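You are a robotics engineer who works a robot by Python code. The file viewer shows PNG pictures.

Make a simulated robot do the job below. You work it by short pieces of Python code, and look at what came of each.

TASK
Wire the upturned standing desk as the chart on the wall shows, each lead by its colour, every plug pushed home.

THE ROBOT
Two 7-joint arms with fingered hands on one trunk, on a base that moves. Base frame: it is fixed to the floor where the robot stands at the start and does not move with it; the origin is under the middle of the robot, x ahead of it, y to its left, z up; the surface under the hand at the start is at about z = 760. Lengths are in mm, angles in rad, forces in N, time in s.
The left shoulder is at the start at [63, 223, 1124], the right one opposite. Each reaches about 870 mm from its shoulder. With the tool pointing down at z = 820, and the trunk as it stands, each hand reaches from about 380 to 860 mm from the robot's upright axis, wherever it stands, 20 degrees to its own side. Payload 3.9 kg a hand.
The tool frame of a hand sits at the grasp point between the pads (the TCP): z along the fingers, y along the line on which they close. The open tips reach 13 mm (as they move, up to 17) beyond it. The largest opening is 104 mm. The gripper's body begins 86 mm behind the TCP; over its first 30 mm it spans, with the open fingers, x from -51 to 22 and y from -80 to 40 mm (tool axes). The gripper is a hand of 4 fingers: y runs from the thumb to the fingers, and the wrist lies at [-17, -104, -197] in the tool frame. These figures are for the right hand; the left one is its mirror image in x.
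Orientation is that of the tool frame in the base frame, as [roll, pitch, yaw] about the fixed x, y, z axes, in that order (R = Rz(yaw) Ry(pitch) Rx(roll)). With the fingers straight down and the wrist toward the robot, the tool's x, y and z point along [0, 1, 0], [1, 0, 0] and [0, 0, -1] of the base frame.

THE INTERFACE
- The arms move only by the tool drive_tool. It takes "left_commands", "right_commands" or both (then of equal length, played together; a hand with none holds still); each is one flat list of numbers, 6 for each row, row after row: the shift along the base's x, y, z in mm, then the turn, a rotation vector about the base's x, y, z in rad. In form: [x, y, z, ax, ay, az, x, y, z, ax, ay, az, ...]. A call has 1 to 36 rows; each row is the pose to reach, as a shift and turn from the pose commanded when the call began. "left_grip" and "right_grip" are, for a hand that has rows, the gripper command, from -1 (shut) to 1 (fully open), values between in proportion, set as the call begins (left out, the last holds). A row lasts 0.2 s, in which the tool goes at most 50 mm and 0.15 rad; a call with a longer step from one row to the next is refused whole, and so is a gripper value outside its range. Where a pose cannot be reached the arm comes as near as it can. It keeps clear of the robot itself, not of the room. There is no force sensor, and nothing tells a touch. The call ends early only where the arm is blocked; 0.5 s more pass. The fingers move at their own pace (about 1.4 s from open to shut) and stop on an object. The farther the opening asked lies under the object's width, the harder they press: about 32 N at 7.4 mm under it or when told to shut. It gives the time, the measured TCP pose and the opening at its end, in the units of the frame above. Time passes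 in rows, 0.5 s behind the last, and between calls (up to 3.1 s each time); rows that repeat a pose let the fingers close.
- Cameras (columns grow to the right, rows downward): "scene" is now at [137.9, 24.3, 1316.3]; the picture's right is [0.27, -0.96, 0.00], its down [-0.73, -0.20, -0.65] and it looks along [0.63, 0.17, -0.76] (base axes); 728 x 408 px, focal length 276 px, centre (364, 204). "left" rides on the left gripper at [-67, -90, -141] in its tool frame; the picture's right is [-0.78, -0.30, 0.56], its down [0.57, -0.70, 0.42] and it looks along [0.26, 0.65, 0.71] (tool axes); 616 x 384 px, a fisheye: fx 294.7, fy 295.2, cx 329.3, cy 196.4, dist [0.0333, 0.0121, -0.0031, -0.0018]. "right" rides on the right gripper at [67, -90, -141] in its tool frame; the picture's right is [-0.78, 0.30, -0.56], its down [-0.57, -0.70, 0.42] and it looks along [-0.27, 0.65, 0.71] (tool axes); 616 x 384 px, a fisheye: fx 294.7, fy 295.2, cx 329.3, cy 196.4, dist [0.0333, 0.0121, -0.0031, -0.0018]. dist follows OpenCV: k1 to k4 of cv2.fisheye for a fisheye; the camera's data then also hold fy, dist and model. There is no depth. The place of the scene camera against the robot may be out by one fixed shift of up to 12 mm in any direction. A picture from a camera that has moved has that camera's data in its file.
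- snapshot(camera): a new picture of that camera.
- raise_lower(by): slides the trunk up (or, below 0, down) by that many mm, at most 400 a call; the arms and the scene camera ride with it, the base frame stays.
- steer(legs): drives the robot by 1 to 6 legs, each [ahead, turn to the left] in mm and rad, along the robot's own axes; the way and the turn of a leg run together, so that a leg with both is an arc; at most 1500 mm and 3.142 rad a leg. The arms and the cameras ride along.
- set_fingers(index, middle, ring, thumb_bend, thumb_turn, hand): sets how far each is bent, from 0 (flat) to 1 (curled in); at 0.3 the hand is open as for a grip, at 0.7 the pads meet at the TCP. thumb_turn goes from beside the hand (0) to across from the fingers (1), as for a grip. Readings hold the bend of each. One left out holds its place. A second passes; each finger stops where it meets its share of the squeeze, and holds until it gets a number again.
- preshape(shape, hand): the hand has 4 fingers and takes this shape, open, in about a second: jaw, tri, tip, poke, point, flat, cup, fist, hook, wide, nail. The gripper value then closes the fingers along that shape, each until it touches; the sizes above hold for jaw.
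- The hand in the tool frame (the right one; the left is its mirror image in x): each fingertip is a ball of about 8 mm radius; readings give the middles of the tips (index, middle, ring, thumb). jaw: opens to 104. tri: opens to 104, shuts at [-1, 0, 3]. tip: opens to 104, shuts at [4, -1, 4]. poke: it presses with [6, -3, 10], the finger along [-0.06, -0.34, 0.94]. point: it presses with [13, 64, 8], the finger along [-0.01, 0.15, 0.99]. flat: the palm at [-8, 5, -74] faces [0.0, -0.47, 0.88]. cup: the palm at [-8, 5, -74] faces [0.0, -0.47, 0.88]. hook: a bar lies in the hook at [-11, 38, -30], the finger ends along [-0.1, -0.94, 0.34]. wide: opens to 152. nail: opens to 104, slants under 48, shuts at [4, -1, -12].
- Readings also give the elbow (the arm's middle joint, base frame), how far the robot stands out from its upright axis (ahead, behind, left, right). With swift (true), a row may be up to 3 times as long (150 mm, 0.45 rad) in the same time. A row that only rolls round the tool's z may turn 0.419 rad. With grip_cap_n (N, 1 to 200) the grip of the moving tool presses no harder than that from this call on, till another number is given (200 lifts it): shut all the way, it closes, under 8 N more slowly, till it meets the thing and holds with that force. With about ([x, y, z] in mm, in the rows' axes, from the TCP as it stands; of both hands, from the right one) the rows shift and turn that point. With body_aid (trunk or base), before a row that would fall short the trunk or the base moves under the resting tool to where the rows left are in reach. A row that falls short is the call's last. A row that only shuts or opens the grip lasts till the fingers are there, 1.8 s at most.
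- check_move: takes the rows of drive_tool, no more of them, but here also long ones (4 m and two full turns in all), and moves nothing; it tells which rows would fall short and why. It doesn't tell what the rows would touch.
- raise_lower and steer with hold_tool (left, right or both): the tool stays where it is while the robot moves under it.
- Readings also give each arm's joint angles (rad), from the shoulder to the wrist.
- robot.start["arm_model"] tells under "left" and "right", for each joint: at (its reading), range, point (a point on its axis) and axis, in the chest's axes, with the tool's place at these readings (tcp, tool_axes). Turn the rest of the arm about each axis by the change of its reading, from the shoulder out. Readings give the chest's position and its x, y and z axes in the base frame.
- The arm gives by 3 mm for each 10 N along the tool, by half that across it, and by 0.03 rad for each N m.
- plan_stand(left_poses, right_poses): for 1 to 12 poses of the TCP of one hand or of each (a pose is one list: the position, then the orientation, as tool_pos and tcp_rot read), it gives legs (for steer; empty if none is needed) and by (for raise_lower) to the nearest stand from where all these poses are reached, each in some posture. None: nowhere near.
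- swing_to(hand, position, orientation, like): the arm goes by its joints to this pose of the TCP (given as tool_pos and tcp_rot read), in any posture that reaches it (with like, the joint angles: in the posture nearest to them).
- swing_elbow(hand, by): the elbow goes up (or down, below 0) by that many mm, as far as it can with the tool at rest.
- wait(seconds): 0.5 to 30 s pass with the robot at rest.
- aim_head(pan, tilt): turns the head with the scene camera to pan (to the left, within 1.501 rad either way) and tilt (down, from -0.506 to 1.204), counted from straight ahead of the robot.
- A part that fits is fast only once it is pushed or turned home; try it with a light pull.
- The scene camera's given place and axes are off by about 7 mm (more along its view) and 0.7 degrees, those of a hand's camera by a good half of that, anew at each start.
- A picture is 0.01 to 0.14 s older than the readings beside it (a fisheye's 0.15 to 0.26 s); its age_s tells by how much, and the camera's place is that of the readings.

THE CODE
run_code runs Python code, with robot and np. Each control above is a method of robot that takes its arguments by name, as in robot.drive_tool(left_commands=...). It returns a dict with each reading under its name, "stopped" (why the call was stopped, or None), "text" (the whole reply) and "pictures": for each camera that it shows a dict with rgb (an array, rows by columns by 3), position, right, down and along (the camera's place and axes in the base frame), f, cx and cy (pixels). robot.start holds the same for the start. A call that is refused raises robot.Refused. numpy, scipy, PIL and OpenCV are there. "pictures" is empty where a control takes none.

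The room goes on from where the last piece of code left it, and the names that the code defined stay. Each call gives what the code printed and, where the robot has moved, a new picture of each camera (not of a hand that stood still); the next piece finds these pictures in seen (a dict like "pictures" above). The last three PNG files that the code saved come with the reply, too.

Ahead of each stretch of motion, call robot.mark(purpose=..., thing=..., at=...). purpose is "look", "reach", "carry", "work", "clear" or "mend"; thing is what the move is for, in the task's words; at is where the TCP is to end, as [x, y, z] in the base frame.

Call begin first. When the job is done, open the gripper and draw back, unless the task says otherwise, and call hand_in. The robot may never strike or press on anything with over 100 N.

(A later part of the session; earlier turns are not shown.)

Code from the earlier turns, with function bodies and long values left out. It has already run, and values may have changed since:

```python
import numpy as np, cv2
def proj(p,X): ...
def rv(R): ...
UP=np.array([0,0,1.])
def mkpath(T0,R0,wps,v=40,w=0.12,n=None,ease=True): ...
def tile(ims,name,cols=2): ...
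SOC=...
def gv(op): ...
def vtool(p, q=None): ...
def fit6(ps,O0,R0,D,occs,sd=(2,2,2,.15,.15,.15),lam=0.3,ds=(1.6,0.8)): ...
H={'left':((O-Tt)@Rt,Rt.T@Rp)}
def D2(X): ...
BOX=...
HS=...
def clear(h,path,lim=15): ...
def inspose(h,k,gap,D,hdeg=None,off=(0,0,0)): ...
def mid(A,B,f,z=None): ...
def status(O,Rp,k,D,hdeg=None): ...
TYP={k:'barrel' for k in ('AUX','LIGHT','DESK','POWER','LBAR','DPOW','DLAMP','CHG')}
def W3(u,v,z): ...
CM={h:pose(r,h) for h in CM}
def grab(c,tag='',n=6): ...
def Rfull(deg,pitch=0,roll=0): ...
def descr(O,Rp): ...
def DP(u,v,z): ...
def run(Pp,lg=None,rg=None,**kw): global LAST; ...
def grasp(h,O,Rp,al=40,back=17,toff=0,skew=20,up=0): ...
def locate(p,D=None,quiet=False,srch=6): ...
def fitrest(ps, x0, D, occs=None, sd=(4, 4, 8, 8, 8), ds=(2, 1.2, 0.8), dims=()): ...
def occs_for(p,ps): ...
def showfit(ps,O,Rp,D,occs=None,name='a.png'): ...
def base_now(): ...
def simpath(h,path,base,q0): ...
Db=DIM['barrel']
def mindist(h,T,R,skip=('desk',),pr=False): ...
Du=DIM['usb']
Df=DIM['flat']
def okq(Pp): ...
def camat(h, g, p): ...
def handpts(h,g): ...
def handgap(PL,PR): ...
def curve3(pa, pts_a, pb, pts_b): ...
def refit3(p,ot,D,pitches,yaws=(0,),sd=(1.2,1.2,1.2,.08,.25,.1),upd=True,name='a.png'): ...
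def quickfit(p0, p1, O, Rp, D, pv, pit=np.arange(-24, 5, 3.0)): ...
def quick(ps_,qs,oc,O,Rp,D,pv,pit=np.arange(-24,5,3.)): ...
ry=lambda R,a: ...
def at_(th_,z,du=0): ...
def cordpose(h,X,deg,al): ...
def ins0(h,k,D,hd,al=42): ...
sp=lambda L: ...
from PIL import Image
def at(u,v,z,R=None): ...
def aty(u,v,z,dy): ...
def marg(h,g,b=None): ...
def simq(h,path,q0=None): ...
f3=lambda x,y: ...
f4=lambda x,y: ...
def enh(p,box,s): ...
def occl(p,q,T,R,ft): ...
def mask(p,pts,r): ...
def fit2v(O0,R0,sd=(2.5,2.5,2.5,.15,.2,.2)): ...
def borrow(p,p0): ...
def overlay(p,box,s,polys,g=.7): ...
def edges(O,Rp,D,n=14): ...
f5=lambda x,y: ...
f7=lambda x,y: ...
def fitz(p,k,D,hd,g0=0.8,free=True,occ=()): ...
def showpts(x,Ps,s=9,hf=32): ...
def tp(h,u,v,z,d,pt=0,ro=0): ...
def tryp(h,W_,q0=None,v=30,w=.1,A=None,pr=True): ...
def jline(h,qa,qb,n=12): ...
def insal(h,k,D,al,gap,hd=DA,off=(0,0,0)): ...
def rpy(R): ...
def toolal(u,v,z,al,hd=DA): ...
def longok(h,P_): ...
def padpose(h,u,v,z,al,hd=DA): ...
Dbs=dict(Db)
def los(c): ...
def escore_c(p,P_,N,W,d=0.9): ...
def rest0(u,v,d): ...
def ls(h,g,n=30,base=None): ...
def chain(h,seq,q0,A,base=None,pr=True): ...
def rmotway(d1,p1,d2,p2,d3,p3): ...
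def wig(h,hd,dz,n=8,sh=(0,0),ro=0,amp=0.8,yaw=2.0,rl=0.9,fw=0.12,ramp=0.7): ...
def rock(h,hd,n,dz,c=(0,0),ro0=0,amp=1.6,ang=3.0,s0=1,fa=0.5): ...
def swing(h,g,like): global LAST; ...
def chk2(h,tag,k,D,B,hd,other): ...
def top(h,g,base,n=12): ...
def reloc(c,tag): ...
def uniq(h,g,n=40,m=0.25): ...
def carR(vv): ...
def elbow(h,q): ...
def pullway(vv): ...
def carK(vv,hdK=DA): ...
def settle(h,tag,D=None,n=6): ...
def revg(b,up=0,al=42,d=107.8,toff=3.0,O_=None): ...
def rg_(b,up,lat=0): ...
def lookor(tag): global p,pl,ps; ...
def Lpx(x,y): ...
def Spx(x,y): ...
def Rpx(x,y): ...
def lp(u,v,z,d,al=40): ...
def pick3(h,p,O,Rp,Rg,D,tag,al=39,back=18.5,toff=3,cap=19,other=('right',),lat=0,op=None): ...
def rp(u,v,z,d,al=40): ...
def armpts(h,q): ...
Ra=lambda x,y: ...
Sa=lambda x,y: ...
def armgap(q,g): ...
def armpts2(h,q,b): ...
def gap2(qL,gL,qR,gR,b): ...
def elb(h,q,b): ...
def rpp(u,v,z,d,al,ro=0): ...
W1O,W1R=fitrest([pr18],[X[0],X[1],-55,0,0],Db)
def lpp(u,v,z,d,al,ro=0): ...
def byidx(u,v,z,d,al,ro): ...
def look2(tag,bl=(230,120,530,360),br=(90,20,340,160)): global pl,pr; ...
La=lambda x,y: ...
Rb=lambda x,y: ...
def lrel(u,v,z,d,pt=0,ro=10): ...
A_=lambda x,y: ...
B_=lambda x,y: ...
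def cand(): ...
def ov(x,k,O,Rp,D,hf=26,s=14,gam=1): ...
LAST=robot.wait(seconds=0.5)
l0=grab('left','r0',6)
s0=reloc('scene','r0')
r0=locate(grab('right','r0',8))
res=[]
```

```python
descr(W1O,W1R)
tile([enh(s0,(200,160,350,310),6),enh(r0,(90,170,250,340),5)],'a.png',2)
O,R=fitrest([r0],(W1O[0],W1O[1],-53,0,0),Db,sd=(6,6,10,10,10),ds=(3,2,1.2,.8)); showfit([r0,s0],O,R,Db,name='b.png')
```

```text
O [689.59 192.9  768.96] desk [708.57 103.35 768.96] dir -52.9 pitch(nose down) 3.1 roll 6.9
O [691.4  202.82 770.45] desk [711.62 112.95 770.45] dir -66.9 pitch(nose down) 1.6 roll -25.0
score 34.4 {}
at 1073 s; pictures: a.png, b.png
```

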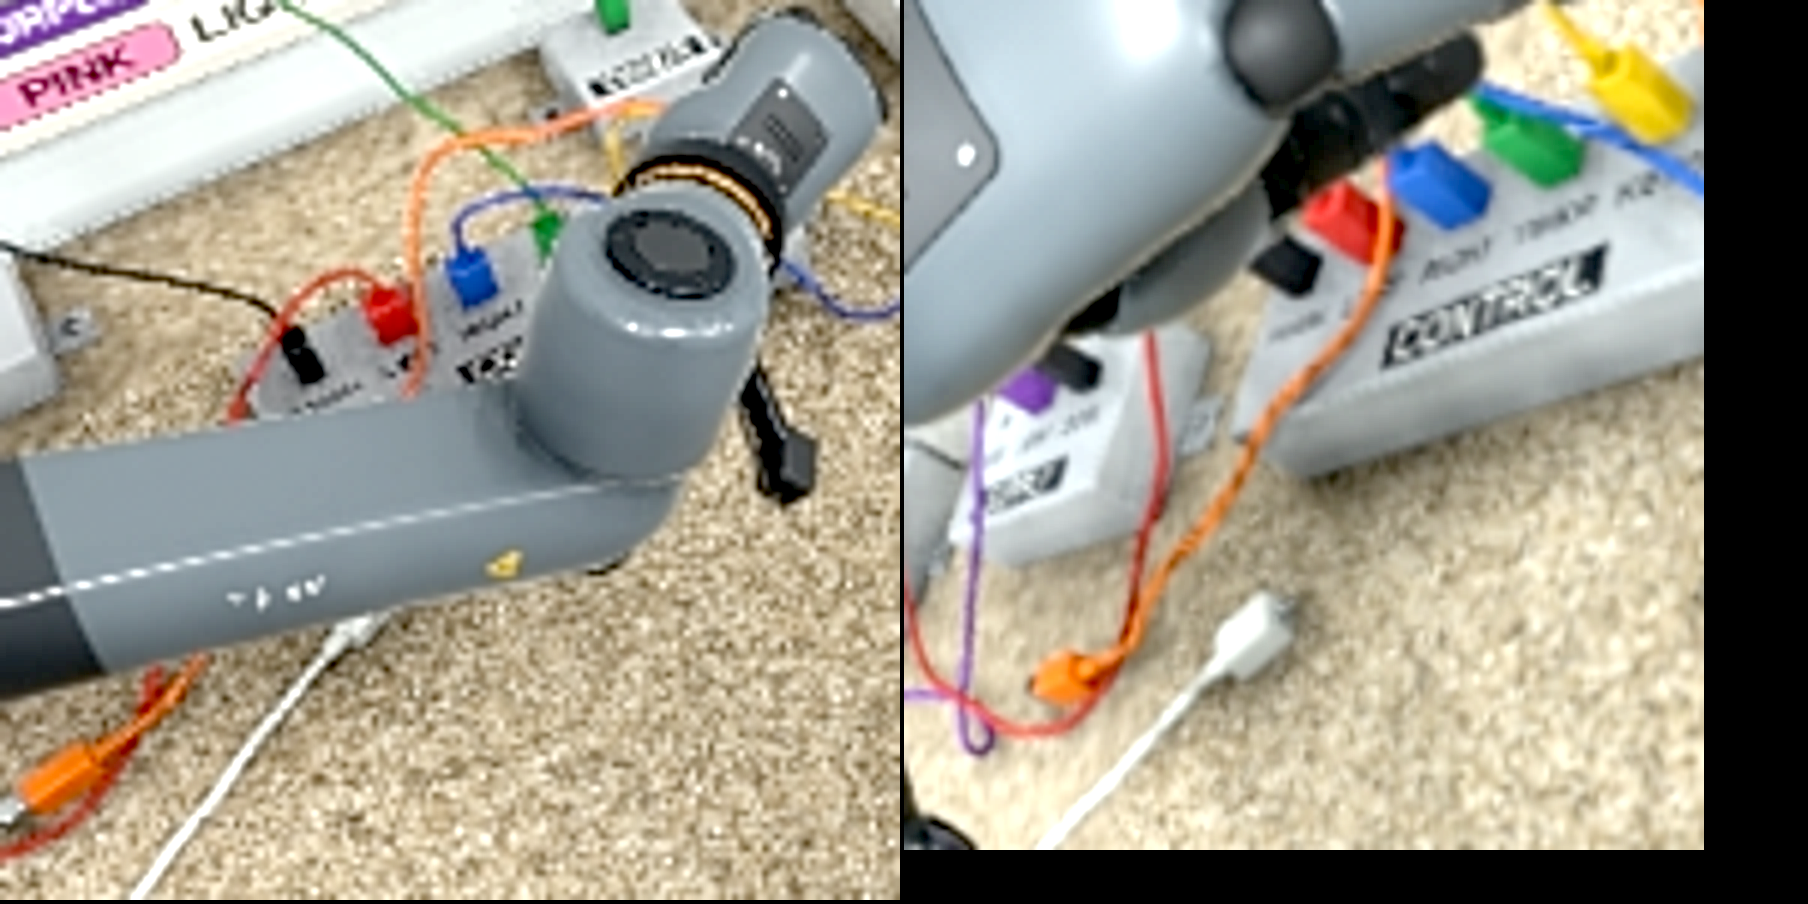

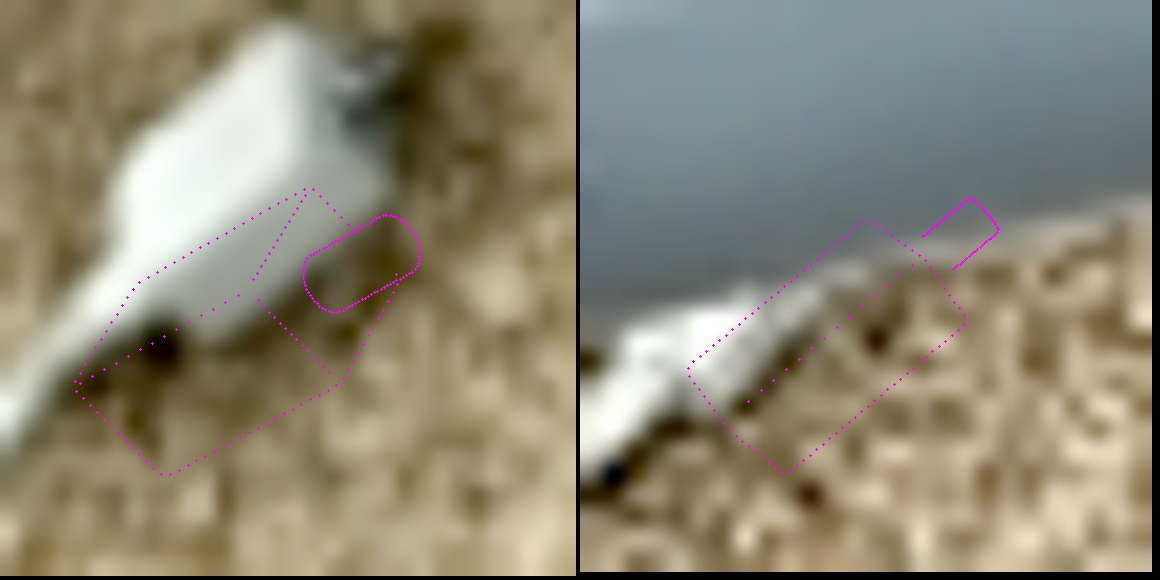

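```python
c=DP(722,120,0)
O,R=fitrest([r0],(c[0],c[1],-50,0,0),Db,sd=(8,8,12,10,10),ds=(3,2,1.2,.8)); showfit([r0,s0],O,R,Db,name='b.png'); W1O,W1R=O,R
sp=lambda x,y:(200+x/6,160+y/6); rq=lambda x,y:(90+(x-904)/5,170+y/5)
_=curve3(s0,[sp(415,380),sp(422,320),sp(413,250),sp(195,665),sp(160,705),sp(110,745)],r0,[rq(1388,160),rq(1385,230),rq(1370,300),rq(1330,360),rq(1280,410),rq(1240,480),rq(1190,545),rq(1155,590),rq(1130,645),rq(1090,665)])
_=curve3(s0,[sp(155,685),sp(135,740),sp(100,790),sp(50,835),sp(0,855),sp(240,405)],r0,[rq(1150,340),rq(1160,420),rq(1155,500),rq(1135,580),rq(1125,650),rq(1095,700),rq(1050,730),rq(1000,725),rq(950,690),rq(915,630)])
```

```text
O [708.59 212.83 768.99] desk [729.95 120.69 768.99] dir -53.5 pitch(nose down) 1.2 roll 6.7
score 45.6 {}
(269.1666666666667, 223.33333333333334) [802.4  67.1 800.8] t 2.6 0.0
(270.3333333333333, 213.33333333333334) [828.2  51.3 807.4] t 1.2 0.0
(268.8333333333333, 201.66666666666666) [851.3  40.9 823.1] t 0.0 5.2
(232.5, 270.8333333333333) [734.4 202.5 774.9] t 7.5 0.2
(226.66666666666666, 277.5) [728.9 222.  767.8] t 8.0 0.0
(218.33333333333334, 284.1666666666667) [721.2 244.4 771. ] t 9.0 0.5
(225.83333333333334, 274.1666666666667) [689.4 207.2 842.7] t 8.4 0.0
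(222.5, 283.3333333333333) [720.5 236.  765.5] t 4.4 0.0
(216.66666666666666, 291.66666666666663) [707.  254.7 765.2] t 5.3 0.0
(208.33333333333334, 299.16666666666663) [698.8 276.9 766.4] t 6.0 0.3
(200.0, 302.5) [712.5 301.2 748.6] t 5.6 0.0
(240.0, 227.5) [803.1 138.  834.2] t 0.0 2.7
at 1073 s; pictures: b.png
```

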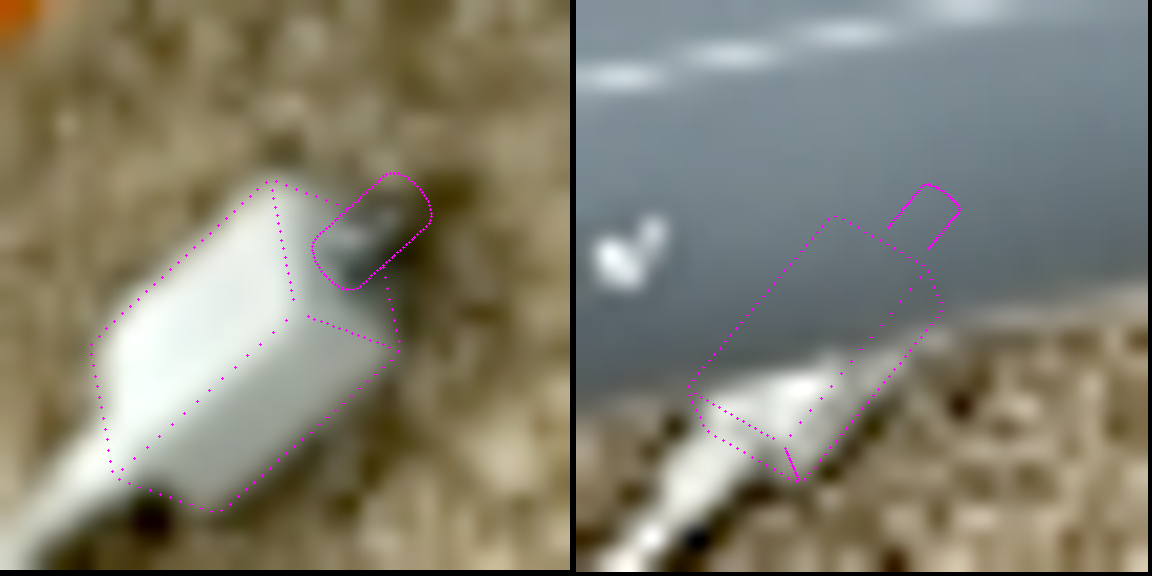

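```python
bs=base_now(); h='left'
qL=np.array(LAST['left_joint angles']); qR=np.array(LAST['right_joint angles']); print(qL,qR,bs)
Rg=Rfull(-53.5,0,0)
gP=grasp(h,W1O,Rg,39,18.5,3,14); gH=(gP[0]+UP*24,gP[1]); gHi=(gP[0]+UP*120+W3(-20,0,0),gP[1])
print('turn',np.degrees(np.linalg.norm(rv(gP[1]@CM[h][1].T))),D2(rv(gP[1]@CM[h][1].T)))
m1=mid(CM[h],gHi,.3,935); m1=(m1[0]+W3(-25,0,0),m1[1]); m2=mid(CM[h],gHi,.7,935)
P_,q,fail,mm=tryp(h,[m1,m2,gHi,gH],v=35,w=.13); clear(h,P_,25); print(okq({h:P_[:36]}))
print([ (s.round(2),elbow(h,s)) for s in uniq(h,gP)])
H['left']=((W1O-gP[0])@gP[1],gP[1].T@Rg)
for hd_ in (7,14,20,26):
    gI=inspose(h,'AUX',0,Db,hd_); print(hd_,mindist(h,*gI),[(s.round(2),elbow(h,s)) for s in uniq(h,gI)])
```

```text
[ 0.78  0.72 -1.39  1.52 -0.53 -0.81  1.02] [ 0.94  0.7  -1.6   0.86  0.04  0.72  2.48] (147.2, 185.1, np.float64(-23.892340056955327), 1264.8)
turn 133.9953643087295 [-1.52  0.95  1.5 ]
23 fail [] margin 0.30 worst 125 [-0.2   0.69 -0.66  1.88 -0.44 -1.09  2.54]
clear left []
True
[(array([-0.21,  0.63, -0.65,  1.79, -0.49, -1.03,  2.55]), array([ 392.,  471., 1021.])), (array([-0.39, -0.14, -0.14,  1.74, -0.7 , -0.73,  1.81]), array([253., 319., 988.])), (array([ 1.13,  1.01, -2.31,  1.89, -0.02, -1.18, -2.56]), array([ 635.,  372., 1214.]))]
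7 (0.2, 'idxDIP', 'plug LIGHT') [(array([-0.34,  0.42,  0.39,  1.4 , -1.29,  0.69,  0.63]), array([ 343.,  466., 1013.])), (array([ 0.22,  1.61, -1.26,  1.81,  1.67,  0.66, -1.17]), array([ 525.,  548., 1254.])), (array([-0.45,  0.76,  0.02,  1.47, -0.57,  0.39,  0.28]), array([ 364.,  536., 1070.])), (array([-0.32,  0.28,  0.51,  1.78,  1.33, -0.81, -1.99]), array([332., 436., 998.])), (array([-0.48,  0.93, -0.14,  1.58,  0.02,  0.27, -0.15]), array([ 383.,  559., 1104.])), (array([-0.49,  0.79,  0.18,  1.77,  1.79, -0.34, -1.98]), array([ 364.,  547., 1083.])), (array([ 0.11,  1.56, -1.04,  1.43, -2.01, -0.61,  2.58]), array([ 519.,  551., 1238.])), (array([-0.05,  0.02,  0.95,  1.42, -1.87,  1.12,  0.62]), array([361., 344., 976.])), (array([ 0.88, -0.08,  1.93,  1.68,  0.36, -1.71, -2.72]), array([ 523.,  182., 1070.])), (array([ 1.08,  1.53, -2.3 ,  1.79,  1.83,  0.92, -1.11]), array([ 581.,  494., 1285.]))]
14 (-2.9, 'idxDIP', 'plug LIGHT') [(array([-0.37,  0.37,  0.38,  1.46, -1.36,  0.56,  0.72]), array([ 330.,  458., 1009.])), (array([-0.47,  0.72,  0.  ,  1.55, -0.51,  0.22,  0.24]), array([ 353.,  531., 1064.])), (array([-0.41,  0.4 ,  0.33,  1.84,  1.23, -0.52, -1.74]), array([ 322.,  469., 1016.])), (array([-0.49,  0.81, -0.08,  1.65,  0.02,  0.11, -0.21]), array([ 361.,  546., 1082.])), (array([-0.51,  0.83,  0.  ,  1.82,  1.06, -0.07, -1.22]), array([ 361.,  552., 1089.])), (array([-0.19,  1.46, -0.66,  1.48, -1.93, -0.47,  2.42]), array([ 488.,  567., 1214.])), (array([-0.01, -0.1 ,  1.03,  1.5 , -1.97,  1.06,  0.65]), array([355., 309., 975.]))]
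20 (-4.3, 'idxDIP', 'plug LIGHT') [(array([ 0.05,  1.54, -1.05,  1.53, -1.5 , -0.61,  2.15]), array([ 513.,  554., 1231.])), (array([ 0.54,  1.58, -1.67,  1.54, -1.36, -0.76,  2.19]), array([ 547.,  529., 1255.])), (array([-0.39,  0.36,  0.35,  1.51, -1.41,  0.42,  0.82]), array([ 323.,  459., 1010.])), (array([-0.47,  0.65,  0.03,  1.58, -0.62,  0.11,  0.32]), array([ 342.,  519., 1052.])), (array([-0.43,  0.38,  0.25,  1.86,  0.94, -0.39, -1.45]), array([ 315.,  467., 1015.])), (array([-0.35,  1.39, -0.4 ,  1.87,  2.18,  0.42, -1.8 ]), array([ 465.,  576., 1202.])), (array([ 0.14,  1.59, -1.07,  1.9 ,  2.16,  0.67, -1.55]), array([ 522.,  550., 1248.])), (array([-0.43,  1.18, -0.18,  1.54, -2.16, -0.21,  2.39]), array([ 429.,  576., 1157.])), (array([ 0.98,  1.56, -2.08,  1.89,  2.18,  0.9 , -1.35]), array([ 575.,  502., 1281.])), (array([-0.09, -0.1 ,  0.9 ,  1.54, -1.93,  0.88,  0.74]), array([335., 320., 974.]))]
26 (-4.8, 'idxDIP', 'plug LIGHT') [(array([ 0.13,  1.54, -1.17,  1.59, -1.24, -0.69,  1.98]), array([ 519.,  550., 1231.])), (array([-0.43,  0.47,  0.21,  1.55, -1.38,  0.19,  0.94]), array([ 326.,  484., 1025.])), (array([ 0.68,  1.56, -1.86,  1.6 , -1.14, -0.84,  2.07]), array([ 558.,  520., 1258.])), (array([-0.45,  0.46,  0.09,  1.8 ,  0.3 , -0.2 , -0.73]), array([ 319.,  483., 1024.])), (array([-0.46,  0.59,  0.03,  1.61, -0.69, -0.01,  0.37]), array([ 335.,  508., 1042.])), (array([-0.4 ,  0.27,  0.25,  1.86,  0.65, -0.38, -1.26]), array([ 306.,  436., 1001.])), (array([-0.48,  0.92,  0.04,  1.59, -2.29, -0.02,  2.3 ]), array([ 385.,  560., 1104.])), (array([ 0.7 ,  1.59, -1.7 ,  1.92,  2.34,  0.86, -1.52]), array([ 559.,  519., 1268.])), (array([-0.19, -0.05,  0.74,  1.57, -1.9 ,  0.67,  0.86]), array([317., 342., 976.]))]
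at 1073 s; pictures: scene
```

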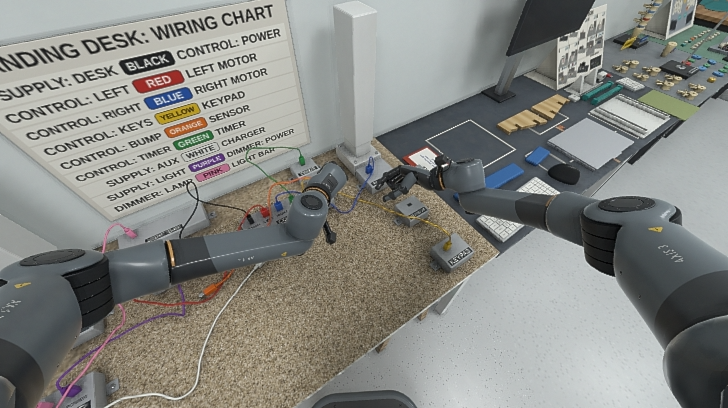

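```python
gV=rpp(670,-20,850,92,55)
PL=mkpath(*CM['left'],[m1,m2,gHi,gH],35,.13); n=len(PL)
PR=[CM['right']]*8+mkpath(*CM['right'],[gV],35,.13,n-8)
print(n,handgap(PL,PR)); clear('right',PR,25)
q=camat('right',gV,r0); print(D2(q['position']),proj(q,W1O),proj(q,SOC['AUX']))
print(okq({'left':PL,'right':PR}))
tryp('right',[gV])
print([gap2(simpath('left',PL[:i+1],bs,qL)[0],PL[i],simpath('right',PR[:i+1],bs,qR)[0],PR[i],bs) for i in range(0,n,3)])
```

```text
23 107
clear right []
[ 581.37  -81.48 1004.99] [234.99 251.06] [129.63 202.88]
True
9 fail [] margin 0.46 worst 108 [ 0.93  0.64 -1.63  1.37 -0.12  0.09  2.54]
[107, 151, 194, 212, 206, 193, 183, 137]
at 1073 s; pictures: scene
```

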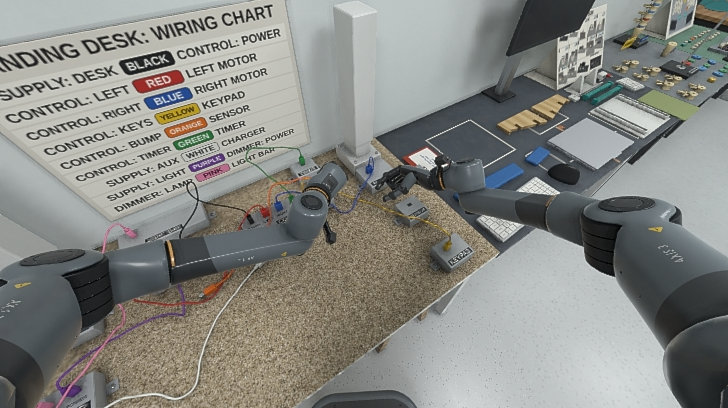

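```python
def poly(pts,step=6):
    P=np.array([DP(*p) for p in pts]); out=[]
    for a,b in zip(P[:-1],P[1:]): n=max(1,int(np.linalg.norm(b-a)/step)); out+=[a+(b-a)*i/n for i in range(n)]
    return np.array(out+[P[-1]])
CORD={'orange':poly([(837,-103,830),(837,-98,870),(845,-60,885),(860,0,870),(851,41,835),(828,51,807),(802,67,801),(770,125,785),(734,202,775),(721,244,771)]),
      'blue':poly([(837,23,830),(835,10,862),(823,-52,848),(810,-78,834),(796,-101,813),(738,-152,779)]),
      'red':poly([(837,65,830),(830,85,862),(803,138,834),(760,190,795),(720,236,766),(699,277,766),(704,330,777),(784,422,806)]),
      'purple':poly([(838,311,830),(825,315,880),(770,320,860),(720,322,815),(685,322,785),(660,420,790)])}
def cordgap(h,path,names=None,lim=25):
    res={}
    for n,g in enumerate(path):
        X,r=handpts(h,g); ks=list(HS)+['tcp']
        for c,P in CORD.items():
            if names and c not in names: continue
            d=np.linalg.norm(X[:,None]-P[None],axis=2).min(1)-r; i=d.argmin()
            if d[i]<lim and d[i]<res.get(c,(99,))[0]: res[c]=(round(float(d[i])),ks[i],n)
    print('cords',h,res)
cordgap('left',PL); cordgap('right',PR); cordgap('left',[gP])
robot.mark(purpose='reach',thing='white plug for SUPPLY AUX',at=[float(x) for x in gP[0]])
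run({'left':PL,'right':PR},lg=gv(32))
LAST=robot.wait(seconds=0.5)
p=settle('left','w1'); r1=locate(grab('right','w1',8)); s1=locate(grab('scene','w1',8))
T,R_=vtool(p); oc=occs_for(p,[p,r1])
O,R=fitrest([p,r1],(W1O[0],W1O[1],-53.5,0,0),Db,oc); showfit([p,r1],O,R,Db,oc,name='a.png')
```

```text
cords left {'orange': (20, 'idxDIP', 22)}
cords right {}
cords left {'orange': (3, 'idxDIP', 0), 'red': (14, 'idxPIP', 0)}
left pos [693.  232.6 796. ] err [-1.32  0.61 -0.26] rot err mrad [ 2. -3.  1.] open 33.2 idx [-9.7 22.7  4.3] thumb [ -0.5 -24.9   2.9] elbow [336.5, 528.1, 1029.2] q [-0.197, 0.682, -0.668, 1.874, -0.445, -1.093, 2.545] chest z 1265.0
right pos [668.9  60.5 847.5] err [ 1.72  0.1  -1.28] rot err mrad [-6.  0. -4.] open 28.7 idx [ 8.9 21.5  4.1] thumb [  0.  -23.    2.6] elbow [298.3, -251.0, 1131.6] q [0.93, 0.649, -1.634, 1.386, -0.103, 0.079, 2.517] chest z 1265.0
locate left 130 med px 0.13 0 dev [ 0.5 -0.  -1.   1.1  0.8  1. ] sd [0.1  0.09 0.08]
vis-cmd (u,v,z) [-1.74 -0.86  0.69] rot mrad [ 2.3 -2.5  1.6]
locate right 185 med px 0.08 0 dev [ 0.2  1.4  0.9  0.6 -2.   1.1] sd [0.11 0.1  0.13]
locate scene 266 med px 0.06 0 dev [-0.6  2.2  0.5  2.7  1.   1.2] sd [0.64 0.61 0.34]
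O [708.87 212.53 769.01] desk [730.2  120.35 769.01] dir -54.4 pitch(nose down) 2.4 roll 7.2
score 48.8 {}
at 1079 s; pictures: scene, right, left, a.png
```

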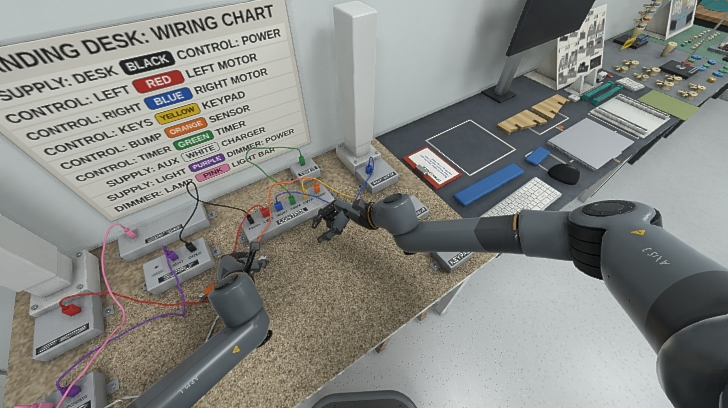

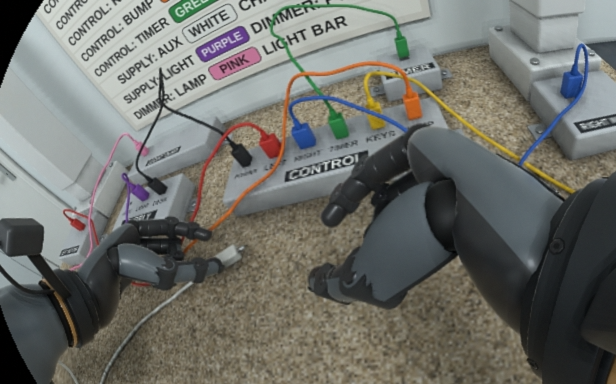

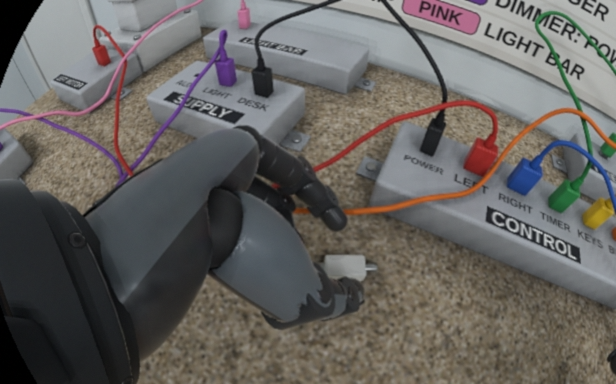

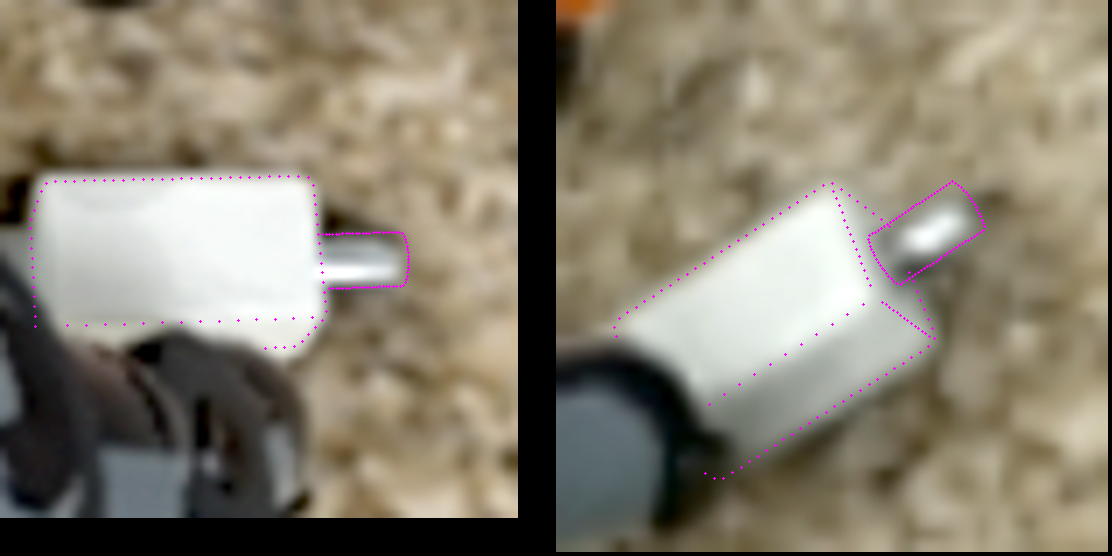

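```python
W1O,W1R=O,R
def gridim(p,box,s,step=10):
    im=enh(p,box,s).copy()
    for x in range(-(-box[0]//step)*step,box[2],step):
        X=int((x-box[0]+.5)*s); cv2.line(im,(X,0),(X,8),(0,0,255),1); cv2.putText(im,str(x),(X-12,20),0,.4,(0,0,255),1)
    for y in range(-(-box[1]//step)*step,box[3],step):
        Y=int((y-box[1]+.5)*s); cv2.line(im,(0,Y),(8,Y),(0,0,255),1); cv2.putText(im,str(y),(10,Y+4),0,.4,(0,0,255),1)
    return im
tile([gridim(s1,(60,200,230,380),5),gridim(p,(80,0,290,190),5)],'a.png',2)
```

```text
at 1079 s; pictures: none, as the robot has not moved
```

View a.png

```text
The path a.png is not an absolute path, it should start with `/`. Maybe you meant /a.png?
```

```python
tile([gridim(s1,(60,200,230,380),5),gridim(p,(80,0,290,190),4)],'b.png',2)
```

```text
at 1079 s; pictures: b.png
```

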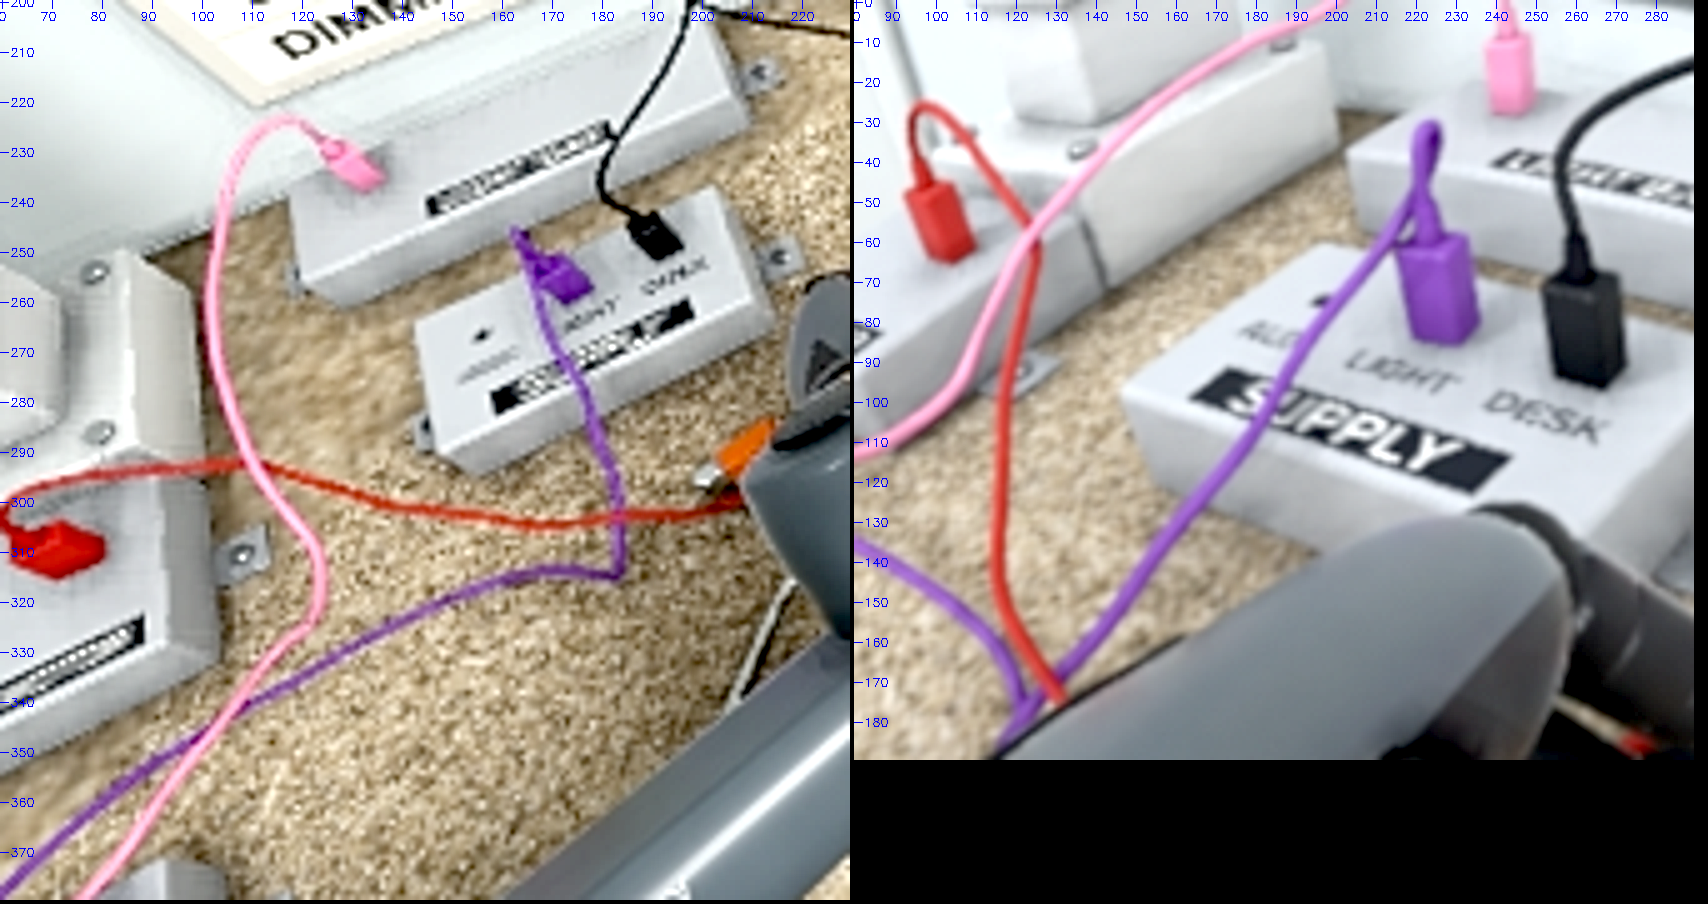

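```python
a=lambda x,y:(60+x/5-.5,200+y/5-.5); b=lambda x,y:(80+(x-854)/4-.5,y/4-.5)
pur=curve3(p,[b(1430,128),b(1410,205),b(1330,310),b(1270,405),b(1190,515),b(1110,620),b(1050,685)],s1,[a(516,232),a(530,275),a(548,330),a(580,385),a(600,445),a(618,500),a(621,570)])
red=curve3(s1,[a(30,487),a(150,468),a(260,467),a(380,505),a(480,517),a(560,523),a(680,514)],p,[b(915,150),b(925,105),b(970,140),b(1035,240),b(1015,350),b(1002,470),b(1000,590),b(1030,650),b(1065,700)])
pk=curve3(s1,[a(225,190),a(210,300),a(225,390),a(260,470),a(310,540),a(318,610),a(260,680)],p,[b(1340,3),b(1250,40),b(1140,115),b(1030,230),b(985,310),b(950,385),b(860,455)])
```

```text
(223.5, 31.5) [842.1 311.1 853.4] t 0.0 0.0
(218.5, 50.75) [838.1 317.3 834. ] t 0.7 0.3
(198.5, 77.0) [809.1 320.6 819.6] t 1.9 0.0
(183.5, 100.75) [783.3 318.5 809.9] t 2.7 0.4
(163.5, 128.25) [753.5 318.8 800.5] t 3.7 0.4
(143.5, 154.5) [725.5 320.  793.1] t 4.7 0.1
(128.5, 170.75) [707.  322.4 790.1] t 5.3 0.1
(65.5, 296.9) [818.6 505.4 857.2] t 1.0 1.3
(89.5, 293.1) [792.8 456.9 866.1] t 0.6 0.0
(111.5, 292.9) [806.5 444.2 819.1] t 3.1 0.4
(135.5, 300.5) [766.5 407.6 804.8] t 4.3 0.1
(155.5, 302.9) [736.3 371.2 802.3] t 5.2 0.0
(171.5, 304.1) [714.6 342.2 799.5] t 6.2 0.0
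(195.5, 302.3) [694.7 297.2 800.8] t 8.0 14.6
(104.5, 237.5) [941.7 429.9 850.9] t 0.0 11.6
(101.5, 259.5) [892.8 443.3 843.4] t 1.2 0.0
(104.5, 277.5) [845.  446.1 834.1] t 2.2 0.3
(111.5, 293.5) [802.  442.5 822.3] t 3.2 0.1
(121.5, 307.5) [766.5 436.2 804.9] t 4.8 0.3
(123.1, 321.5) [732.2 438.4 801.4] t 5.9 0.0
(111.5, 335.5) [736.4 478.  778. ] t 6.0 10.7
at 1079 s; pictures: none, as the robot has not moved
```

```python
CORD['purple']=poly([(838,311,830),(842,311,853),(835,316,840),(809,320.6,819.6),(783,318.5,810),(753,319,800),(725,320,793),(707,322,790),(680,325,780),(700,380,780),(720,440,790)])
CORD['red']=poly([(837,65,830),(830,85,862),(803,138,834),(760,190,795),(720,236,766),(699,277,770),(704,320,790),(715,342,799),(736,371,802),(766,408,805),(806,444,819),(818,505,857),(818,526,830)])
CORD['pink']=poly([(972,391,830),(965,410,870),(942,430,851),(893,443,843),(845,446,834),(802,442,822),(766,436,805),(732,438,801),(690,500,810)])
Rg=Rfull(-54.4,0,3)
for al in (39,46):
  gP=grasp(h,W1O,Rg,al,18.5,3,14); H['left']=((W1O-gP[0])@gP[1],gP[1].T@Rg)
  for hd_ in (-10,0,7,14,24):
    gI=inspose(h,'AUX',0,Db,hd_); X,r=handpts(h,gI); print(al,hd_,mindist(h,*gI),'cam',D2(X[0]).round(),'idxPIP',D2(X[8]).round(),'thMCP',D2(X[10]).round(),end=' '); cordgap(h,[gI])
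```

```text
39 -10 (9.2, 'idxDIP', 'plug LIGHT') cam [694. 490. 854.] idxPIP [796. 331. 853.] thMCP [800. 407. 852.] cords left {'purple': (8, 'idxDIP', 0), 'pink': (21, 'cam', 0)}
39 0 (3.8, 'idxDIP', 'plug LIGHT') cam [673. 463. 854.] idxPIP [801. 324. 853.] thMCP [792. 400. 852.] cords left {'purple': (4, 'idxDIP', 0)}
39 7 (0.2, 'idxDIP', 'plug LIGHT') cam [661. 442. 854.] idxPIP [805. 320. 853.] thMCP [787. 394. 852.] cords left {'purple': (2, 'idxDIP', 0)}
39 14 (-2.9, 'idxDIP', 'plug LIGHT') cam [652. 420. 854.] idxPIP [810. 316. 853.] thMCP [783. 388. 852.] cords left {'purple': (1, 'idxDIP', 0)}
39 24 (-4.7, 'idxDIP', 'plug LIGHT') cam [643. 387. 854.] idxPIP [817. 312. 853.] thMCP [778. 378. 852.] cords left {'purple': (1, 'idxDIP', 0)}
46 -10 (8.1, 'idxDIP', 'plug LIGHT') cam [698. 489. 876.] idxPIP [799. 330. 857.] thMCP [804. 406. 858.] cords left {'purple': (8, 'idxDIP', 0)}
46 0 (2.8, 'idxDIP', 'plug LIGHT') cam [677. 463. 876.] idxPIP [804. 324. 857.] thMCP [796. 399. 858.] cords left {'purple': (4, 'idxDIP', 0)}
46 7 (-0.6, 'idxDIP', 'plug LIGHT') cam [666. 442. 876.] idxPIP [808. 320. 857.] thMCP [791. 394. 858.] cords left {'purple': (3, 'idxDIP', 0)}
46 14 (-3.2, 'idxDIP', 'plug LIGHT') cam [656. 421. 876.] idxPIP [813. 317. 857.] thMCP [786. 388. 858.] cords left {'purple': (1, 'idxDIP', 0)}
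46 24 (-4.3, 'idxDIP', 'plug LIGHT') cam [648. 388. 876.] idxPIP [820. 313. 857.] thMCP [782. 379. 858.] cords left {'purple': (1, 'idxDIP', 0)}
at 1079 s; pictures: none, as the robot has not moved
```

```python
gP=grasp(h,W1O,Rg,39,18.5,3,14); H['left']=((W1O-gP[0])@gP[1],gP[1].T@Rg)
qL=np.array(LAST['left_joint angles'])
for hd_ in (-8,0,7):
  dI=hd_-180
  for nm,W_ in (('direct',[tp(h,725,130,860,-54.4,0,3),mid(tp(h,725,130,860,-54.4,0,3),inspose(h,'AUX',70,Db,hd_),.5,925),inspose(h,'AUX',70,Db,hd_),inspose(h,'AUX',11,Db,hd_)]),
               ('yaw1',[tp(h,725,130,860,-54.4,0,3),tp(h,740,220,900,-100,20,0),tp(h,780,300,905,-145,55,0),inspose(h,'AUX',70,Db,hd_),inspose(h,'AUX',11,Db,hd_)]),
               ('pitch1',[tp(h,725,130,860,-54.4,0,3),tp(h,740,220,900,-75,55,0),tp(h,780,300,905,-125,85,0),inspose(h,'AUX',70,Db,hd_),inspose(h,'AUX',11,Db,hd_)])):
    print(hd_,nm,end=' '); P_,q,fail,mm=tryp(h,W_,A=gP,q0=qL)
for hd_ in (-8,0): print(hd_,[(s.round(2),elbow(h,s)) for s in uniq(h,inspose(h,'AUX',0,Db,hd_))])
```

```text
-8 direct 32 fail [22, 23, 24, 25, 26, 27, 28] margin 0.10 worst 100 [ 0.34  1.59 -1.27  1.33 -2.38 -0.78  2.88]
-8 yaw1 35 fail [] margin 0.29 worst 100 [-0.38  0.84  0.04  1.31 -0.66  0.74  0.31]
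-8 pitch1 38 fail [34, 35] margin 0.10 worst 100 [ 0.28  1.58 -1.19  1.33 -2.41 -0.77  2.9 ]
0 direct 32 fail [] margin 0.10 worst 98 [-0.15  1.52 -0.63  1.43 -2.49 -0.56  2.9 ]
0 yaw1 34 fail [] margin 0.29 worst 98 [-0.43  0.76  0.09  1.4  -0.73  0.58  0.39]
0 pitch1 37 fail [] margin 0.12 worst 98 [ 0.03  1.57 -0.89  1.42 -2.32 -0.62  2.8 ]
7 direct 31 fail [] margin 0.31 worst 99 [-0.19  1.51 -0.61  1.48 -2.23 -0.49  2.69]
7 yaw1 33 fail [] margin 0.29 worst 99 [-0.45  0.69  0.12  1.47 -0.82  0.45  0.46]
7 pitch1 36 fail [] margin 0.11 worst 99 [-0.02  1.57 -0.88  1.47 -2.07 -0.57  2.61]
-8 [(array([-0.23,  1.41, -0.71,  1.54,  0.7 ,  0.62, -0.53]), array([ 478.,  569., 1200.])), (array([-0.3 ,  0.61,  0.29,  1.23, -1.06,  0.92,  0.44]), array([ 383.,  496., 1036.])), (array([ 0.56,  1.59, -1.74,  1.62,  1.23,  0.84, -0.8 ]), array([ 548.,  529., 1257.])), (array([-0.38,  1.13, -0.32,  1.4 ,  0.04,  0.6 , -0.11]), array([ 430.,  567., 1138.])), (array([-0.38,  0.74,  0.31,  1.58,  1.96, -0.79, -2.3 ]), array([ 383.,  528., 1066.])), (array([-0.07,  0.24,  0.84,  1.22, -1.71,  1.29,  0.51]), array([392., 397., 989.])), (array([ 0.42, -0.02,  1.39,  1.58,  0.79, -1.74, -2.49]), array([ 464.,  265., 1003.]))]
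0 [(array([-0.3 ,  0.44,  0.43,  1.32, -1.29,  0.86,  0.56]), array([ 359.,  466., 1014.])), (array([-0.3 ,  1.42, -0.62,  1.68,  1.04,  0.48, -0.81]), array([ 471.,  574., 1205.])), (array([-0.33,  0.41,  0.49,  1.71,  1.53, -0.86, -2.1 ]), array([ 348.,  465., 1013.])), (array([ 0.16,  1.59, -1.22,  1.73,  1.37,  0.67, -0.96]), array([ 520.,  551., 1247.])), (array([-0.44,  0.9 , -0.09,  1.43, -0.34,  0.48,  0.13]), array([ 388.,  552., 1095.])), (array([-0.03,  0.09,  0.96,  1.33, -1.84,  1.24,  0.57]), array([378., 359., 979.])), (array([ 0.19, -0.07,  1.14,  1.7 ,  0.96, -1.47, -2.31]), array([407., 287., 982.])), (array([ 0.54, -0.09,  1.81,  1.42, -2.52,  1.67,  0.28]), array([ 468.,  235., 1012.]))]
at 1079 s; pictures: none, as the robot has not moved
```

```python
D=Db; k='AUX'; hd=0
p,O,Rp=pick3(h,p,W1O,W1R,Rg,D,'w2',39,18.5,3,19,('right',),0,28)
```

```text
shift [  2.17   0.62 -24.68] turn [ 1.62 -2.3  -0.99]
left pos [698.1 234.  771.7] err [1.71 1.12 0.12] rot err mrad [-2.  5.  1.] open 29.9 idx [-9.5 21.1  3.6] thumb [  0.1 -23.4   3.3] elbow [334.6, 519.2, 1024.8] q [-0.187, 0.654, -0.689, 1.77, -0.529, -1.028, 2.592] chest z 1265.0
left pos [697.6 234.1 771.8] err [1.21 1.22 0.22] rot err mrad [-3.  6.  1.] open 12.8 idx [-7.6 12.   3.9] thumb [ -0.1 -14.4   3.4] elbow [334.6, 519.2, 1024.8] q [-0.188, 0.654, -0.689, 1.77, -0.527, -1.03, 2.592] chest z 1265.0
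left pos [697.6 234.  772. ] err [1.21 1.12 0.42] rot err mrad [-3.  6.  1.] open 11.9 idx [-7.6 12.   3.9] thumb [  0.9 -13.9   3.7] elbow [334.6, 519.2, 1024.8] q [-0.188, 0.654, -0.689, 1.772, -0.527, -1.03, 2.592] chest z 1265.0
locate left 120 med px 0.13 {} dev [-0.4 -0.9 -1.1 -0.4 -0.7  3.7] sd [0.09 0.08 0.08]
vis-cmd (u,v,z) [-1.43 -0.15  1.95] rot mrad [-1.7  7.8  2.3]
O [708.03 212.5  769.37] desk [729.36 120.43 769.37] dir -55.4 pitch(nose down) 2.3 roll 8.2
PAD [[-18.64  14.77   1.99]
 [-19.21 -12.46   3.01]]
at 1083 s; pictures: scene, left, a.png
```

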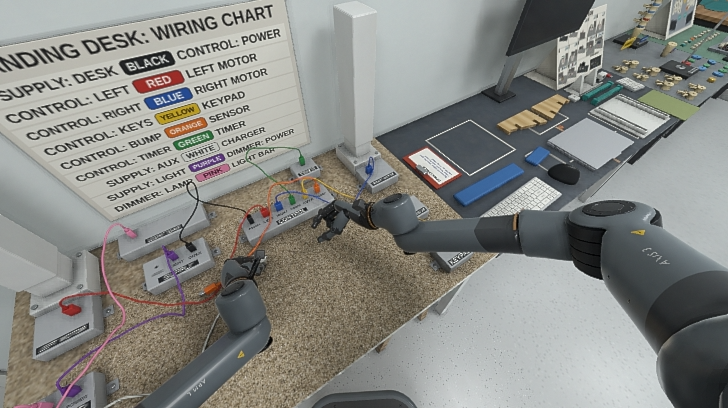

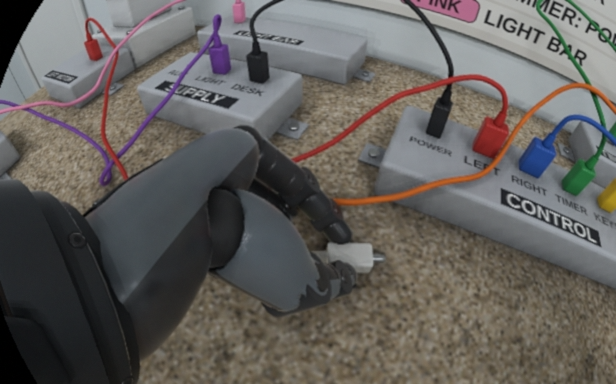

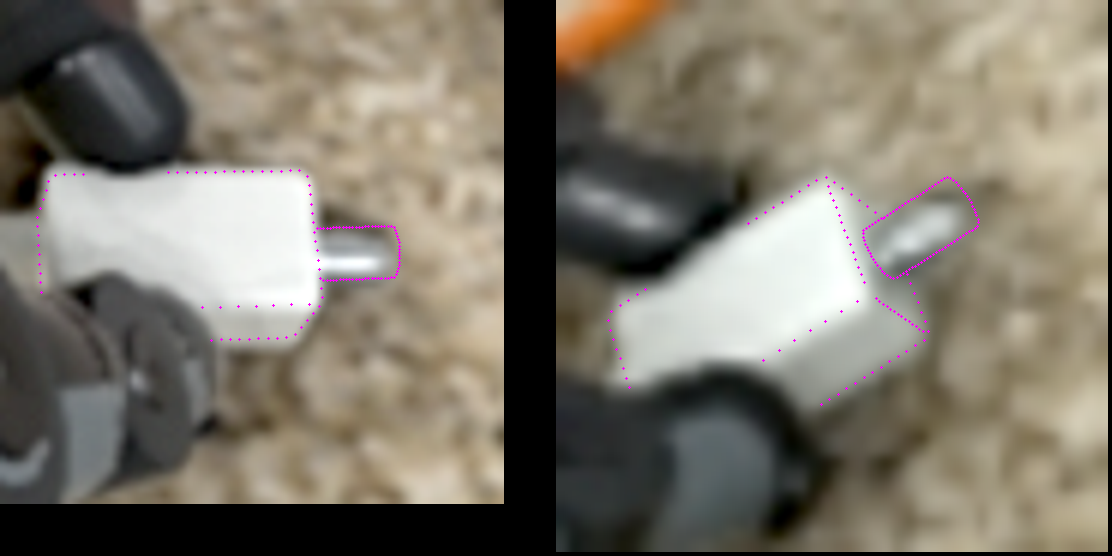

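```python
W_=[tp(h,722,128,815,-55,0,6),tp(h,715,165,870,-70,5,3),tp(h,735,235,900,-102,20,0),tp(h,780,305,905,-145,55,0),inspose(h,k,70,D,hd),inspose(h,k,12,D,hd)]
PL,q,fail,mm=tryp(h,W_,v=32,w=.11); clear(h,PL,12); cordgap(h,PL[3:]); 
gI=inspose(h,k,8,D,hd); Xs,rs=handpts(h,gI)
for V in ((700,170,830,95,60),(710,200,840,85,60),(690,200,835,75,62),(680,200,830,80,70),(720,215,850,80,65)):
    gV=rpp(*V); q=camat('right',gV,r1); X=SOC[k]+UP*8
    print(V,D2(q['position']).round(),round(np.linalg.norm(q['position']-X)),proj(q,X).round(),'los',round(los(q['position'])),'gap',handgap([gI],[gV]),mindist('right',*gV),end=' '); cordgap('right',[gV]); tryp('right',[gV])
```

```text
30 fail [] margin 0.28 worst 103 [-0.43  0.67  0.17  1.44 -0.93  0.53  0.58]
clear left [(5.0, ('idxDIP', 'plug LIGHT'), 29)]
cords left {'purple': (9, 'idxDIP', 26)}
(700, 170, 830, 95, 60) [614.  91. 978.] 388 [207. 179.] los 13 gap 160 (43.1, 'ringPIP', 'desk') cords right {}
8 fail [] margin 0.48 worst 106 [ 0.86  0.16 -1.61  1.09 -0.08 -0.01  2.48]
(710, 200, 840, 85, 60) [612. 137. 988.] 364 [209. 207.] los 13 gap 128 (53.1, 'ringPIP', 'desk') cords right {}
9 fail [] margin 0.47 worst 116 [ 0.75  0.08 -1.51  1.13 -0.19 -0.26  2.52]
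(690, 200, 835, 75, 62) [580. 150. 980.] 373 [196. 220.] los 14 gap 139 (46.1, 'ringPIP', 'desk') cords right {}
9 fail [] margin 0.44 worst 105 [ 0.51  0.06 -1.38  1.21 -0.45 -0.41  2.56]
(680, 200, 830, 80, 70) [569. 122. 962.] 389 [220. 210.] los 15 gap 146 (33.1, 'ringPIP', 'desk') cords right {}
9 fail [] margin 0.42 worst 75 [ 0.36  0.02 -1.21  1.14 -0.42 -0.13  2.34]
(720, 215, 850, 80, 65) [613. 149. 991.] 357 [226. 230.] los 12 gap 108 (58.0, 'ringPIP', 'desk') cords right {}
10 fail [] margin 0.38 worst 111 [ 0.6  -0.02 -1.35  1.07 -0.33 -0.26  2.49]
at 1083 s; pictures: none, as the robot has not moved
```

```python
gV=rpp(700,190,838,90,55); n=len(PL)
PR=[CM['right']]*16+mkpath(*CM['right'],[gV],35,.13,n-16)
print(handgap(PL,PR),okq({'left':PL,'right':PR}))
robot.mark(purpose='carry',thing='white plug to SUPPLY AUX',at=[float(x) for x in inspose(h,k,0,D,hd)[0]])
run({'left':PL,'right':PR})
LAST=robot.wait(seconds=0.5)
p=settle(h,'w3',D); r1=locate(grab('right','w3',8)); s1=locate(grab('scene','w3',8))
O,Rp=refit3(p,[r1],D,(-20,-10,0,10,20)); status(O,Rp,k,D,hd)
```

```text
139 True
left pos [782.3 459.7 843.2] err [-0.05  0.38 -0.93] rot err mrad [-3. -4.  1.] open 10.0 idx [-8.5 10.2  4.4] thumb [  1.8 -14.4   2.5] elbow [289.5, 570.5, 1065.1] q [-0.44, 0.717, 0.115, 1.456, -0.827, 0.487, 0.52] chest z 1264.7
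right pos [670.4 272.5 836.2] err [ 0.44 -0.01 -0.58] rot err mrad [-1.  1.  2.] open 28.7 idx [ 8.9 21.5  4.1] thumb [  0.  -23.    2.6] elbow [346.4, -123.5, 1084.8] q [0.92, 0.148, -1.669, 1.203, -0.096, -0.26, 2.566] chest z 1264.7
locate left 35 med px 0.24 {'AUX': [-0.2, -0.4]} dev [-0.2 -0.8  0.3  0.3 -0.3 -0.3] sd [0.13 0.1  0.16]
vis-cmd (u,v,z) [-1.36 -1.46  1.26] rot mrad [-0.8 -1.4  1.5]
locate right 112 med px 0.09 1 dev [ 0.3 -0.2  0.6  0.8  0.2  0.1] sd [0.14 0.13 0.14]
locate scene 228 med px 0.06 0 dev [-0.7  2.3  0.2  2.7  0.7  1.1] sd [0.68 0.57 0.36]
35.5 [ 1.  0. -3.] [array([-17.9,  13.2,   3.4]), array([-19.8, -13.4,   4.7])]
35.0 [ 1.  5. -2.] [array([-17.8,  13.3,   2.9]), array([-20.4, -13.2,   4.2])]
33.7 [-3. 27.  4.] [array([-17.5,  12.9,   1.9]), array([-22.2, -13.3,  -0.5])]
32.2 [ 2. -4. -3.] [array([-17.6,  13.4,   3.1]), array([-19.2, -13.2,   5. ])]
O [785.41 459.51 821.42] desk [837.62 355.55 821.42] dir 82.7 pitch(nose down) 87.2 roll -96.4
tip - socket (u,v,z) [-0.02 -0.45 13.35] tilt about (u,v,z) deg [ 2.75 -0.69 -0.97]
at 1090 s; pictures: scene, right, left, a.png
```

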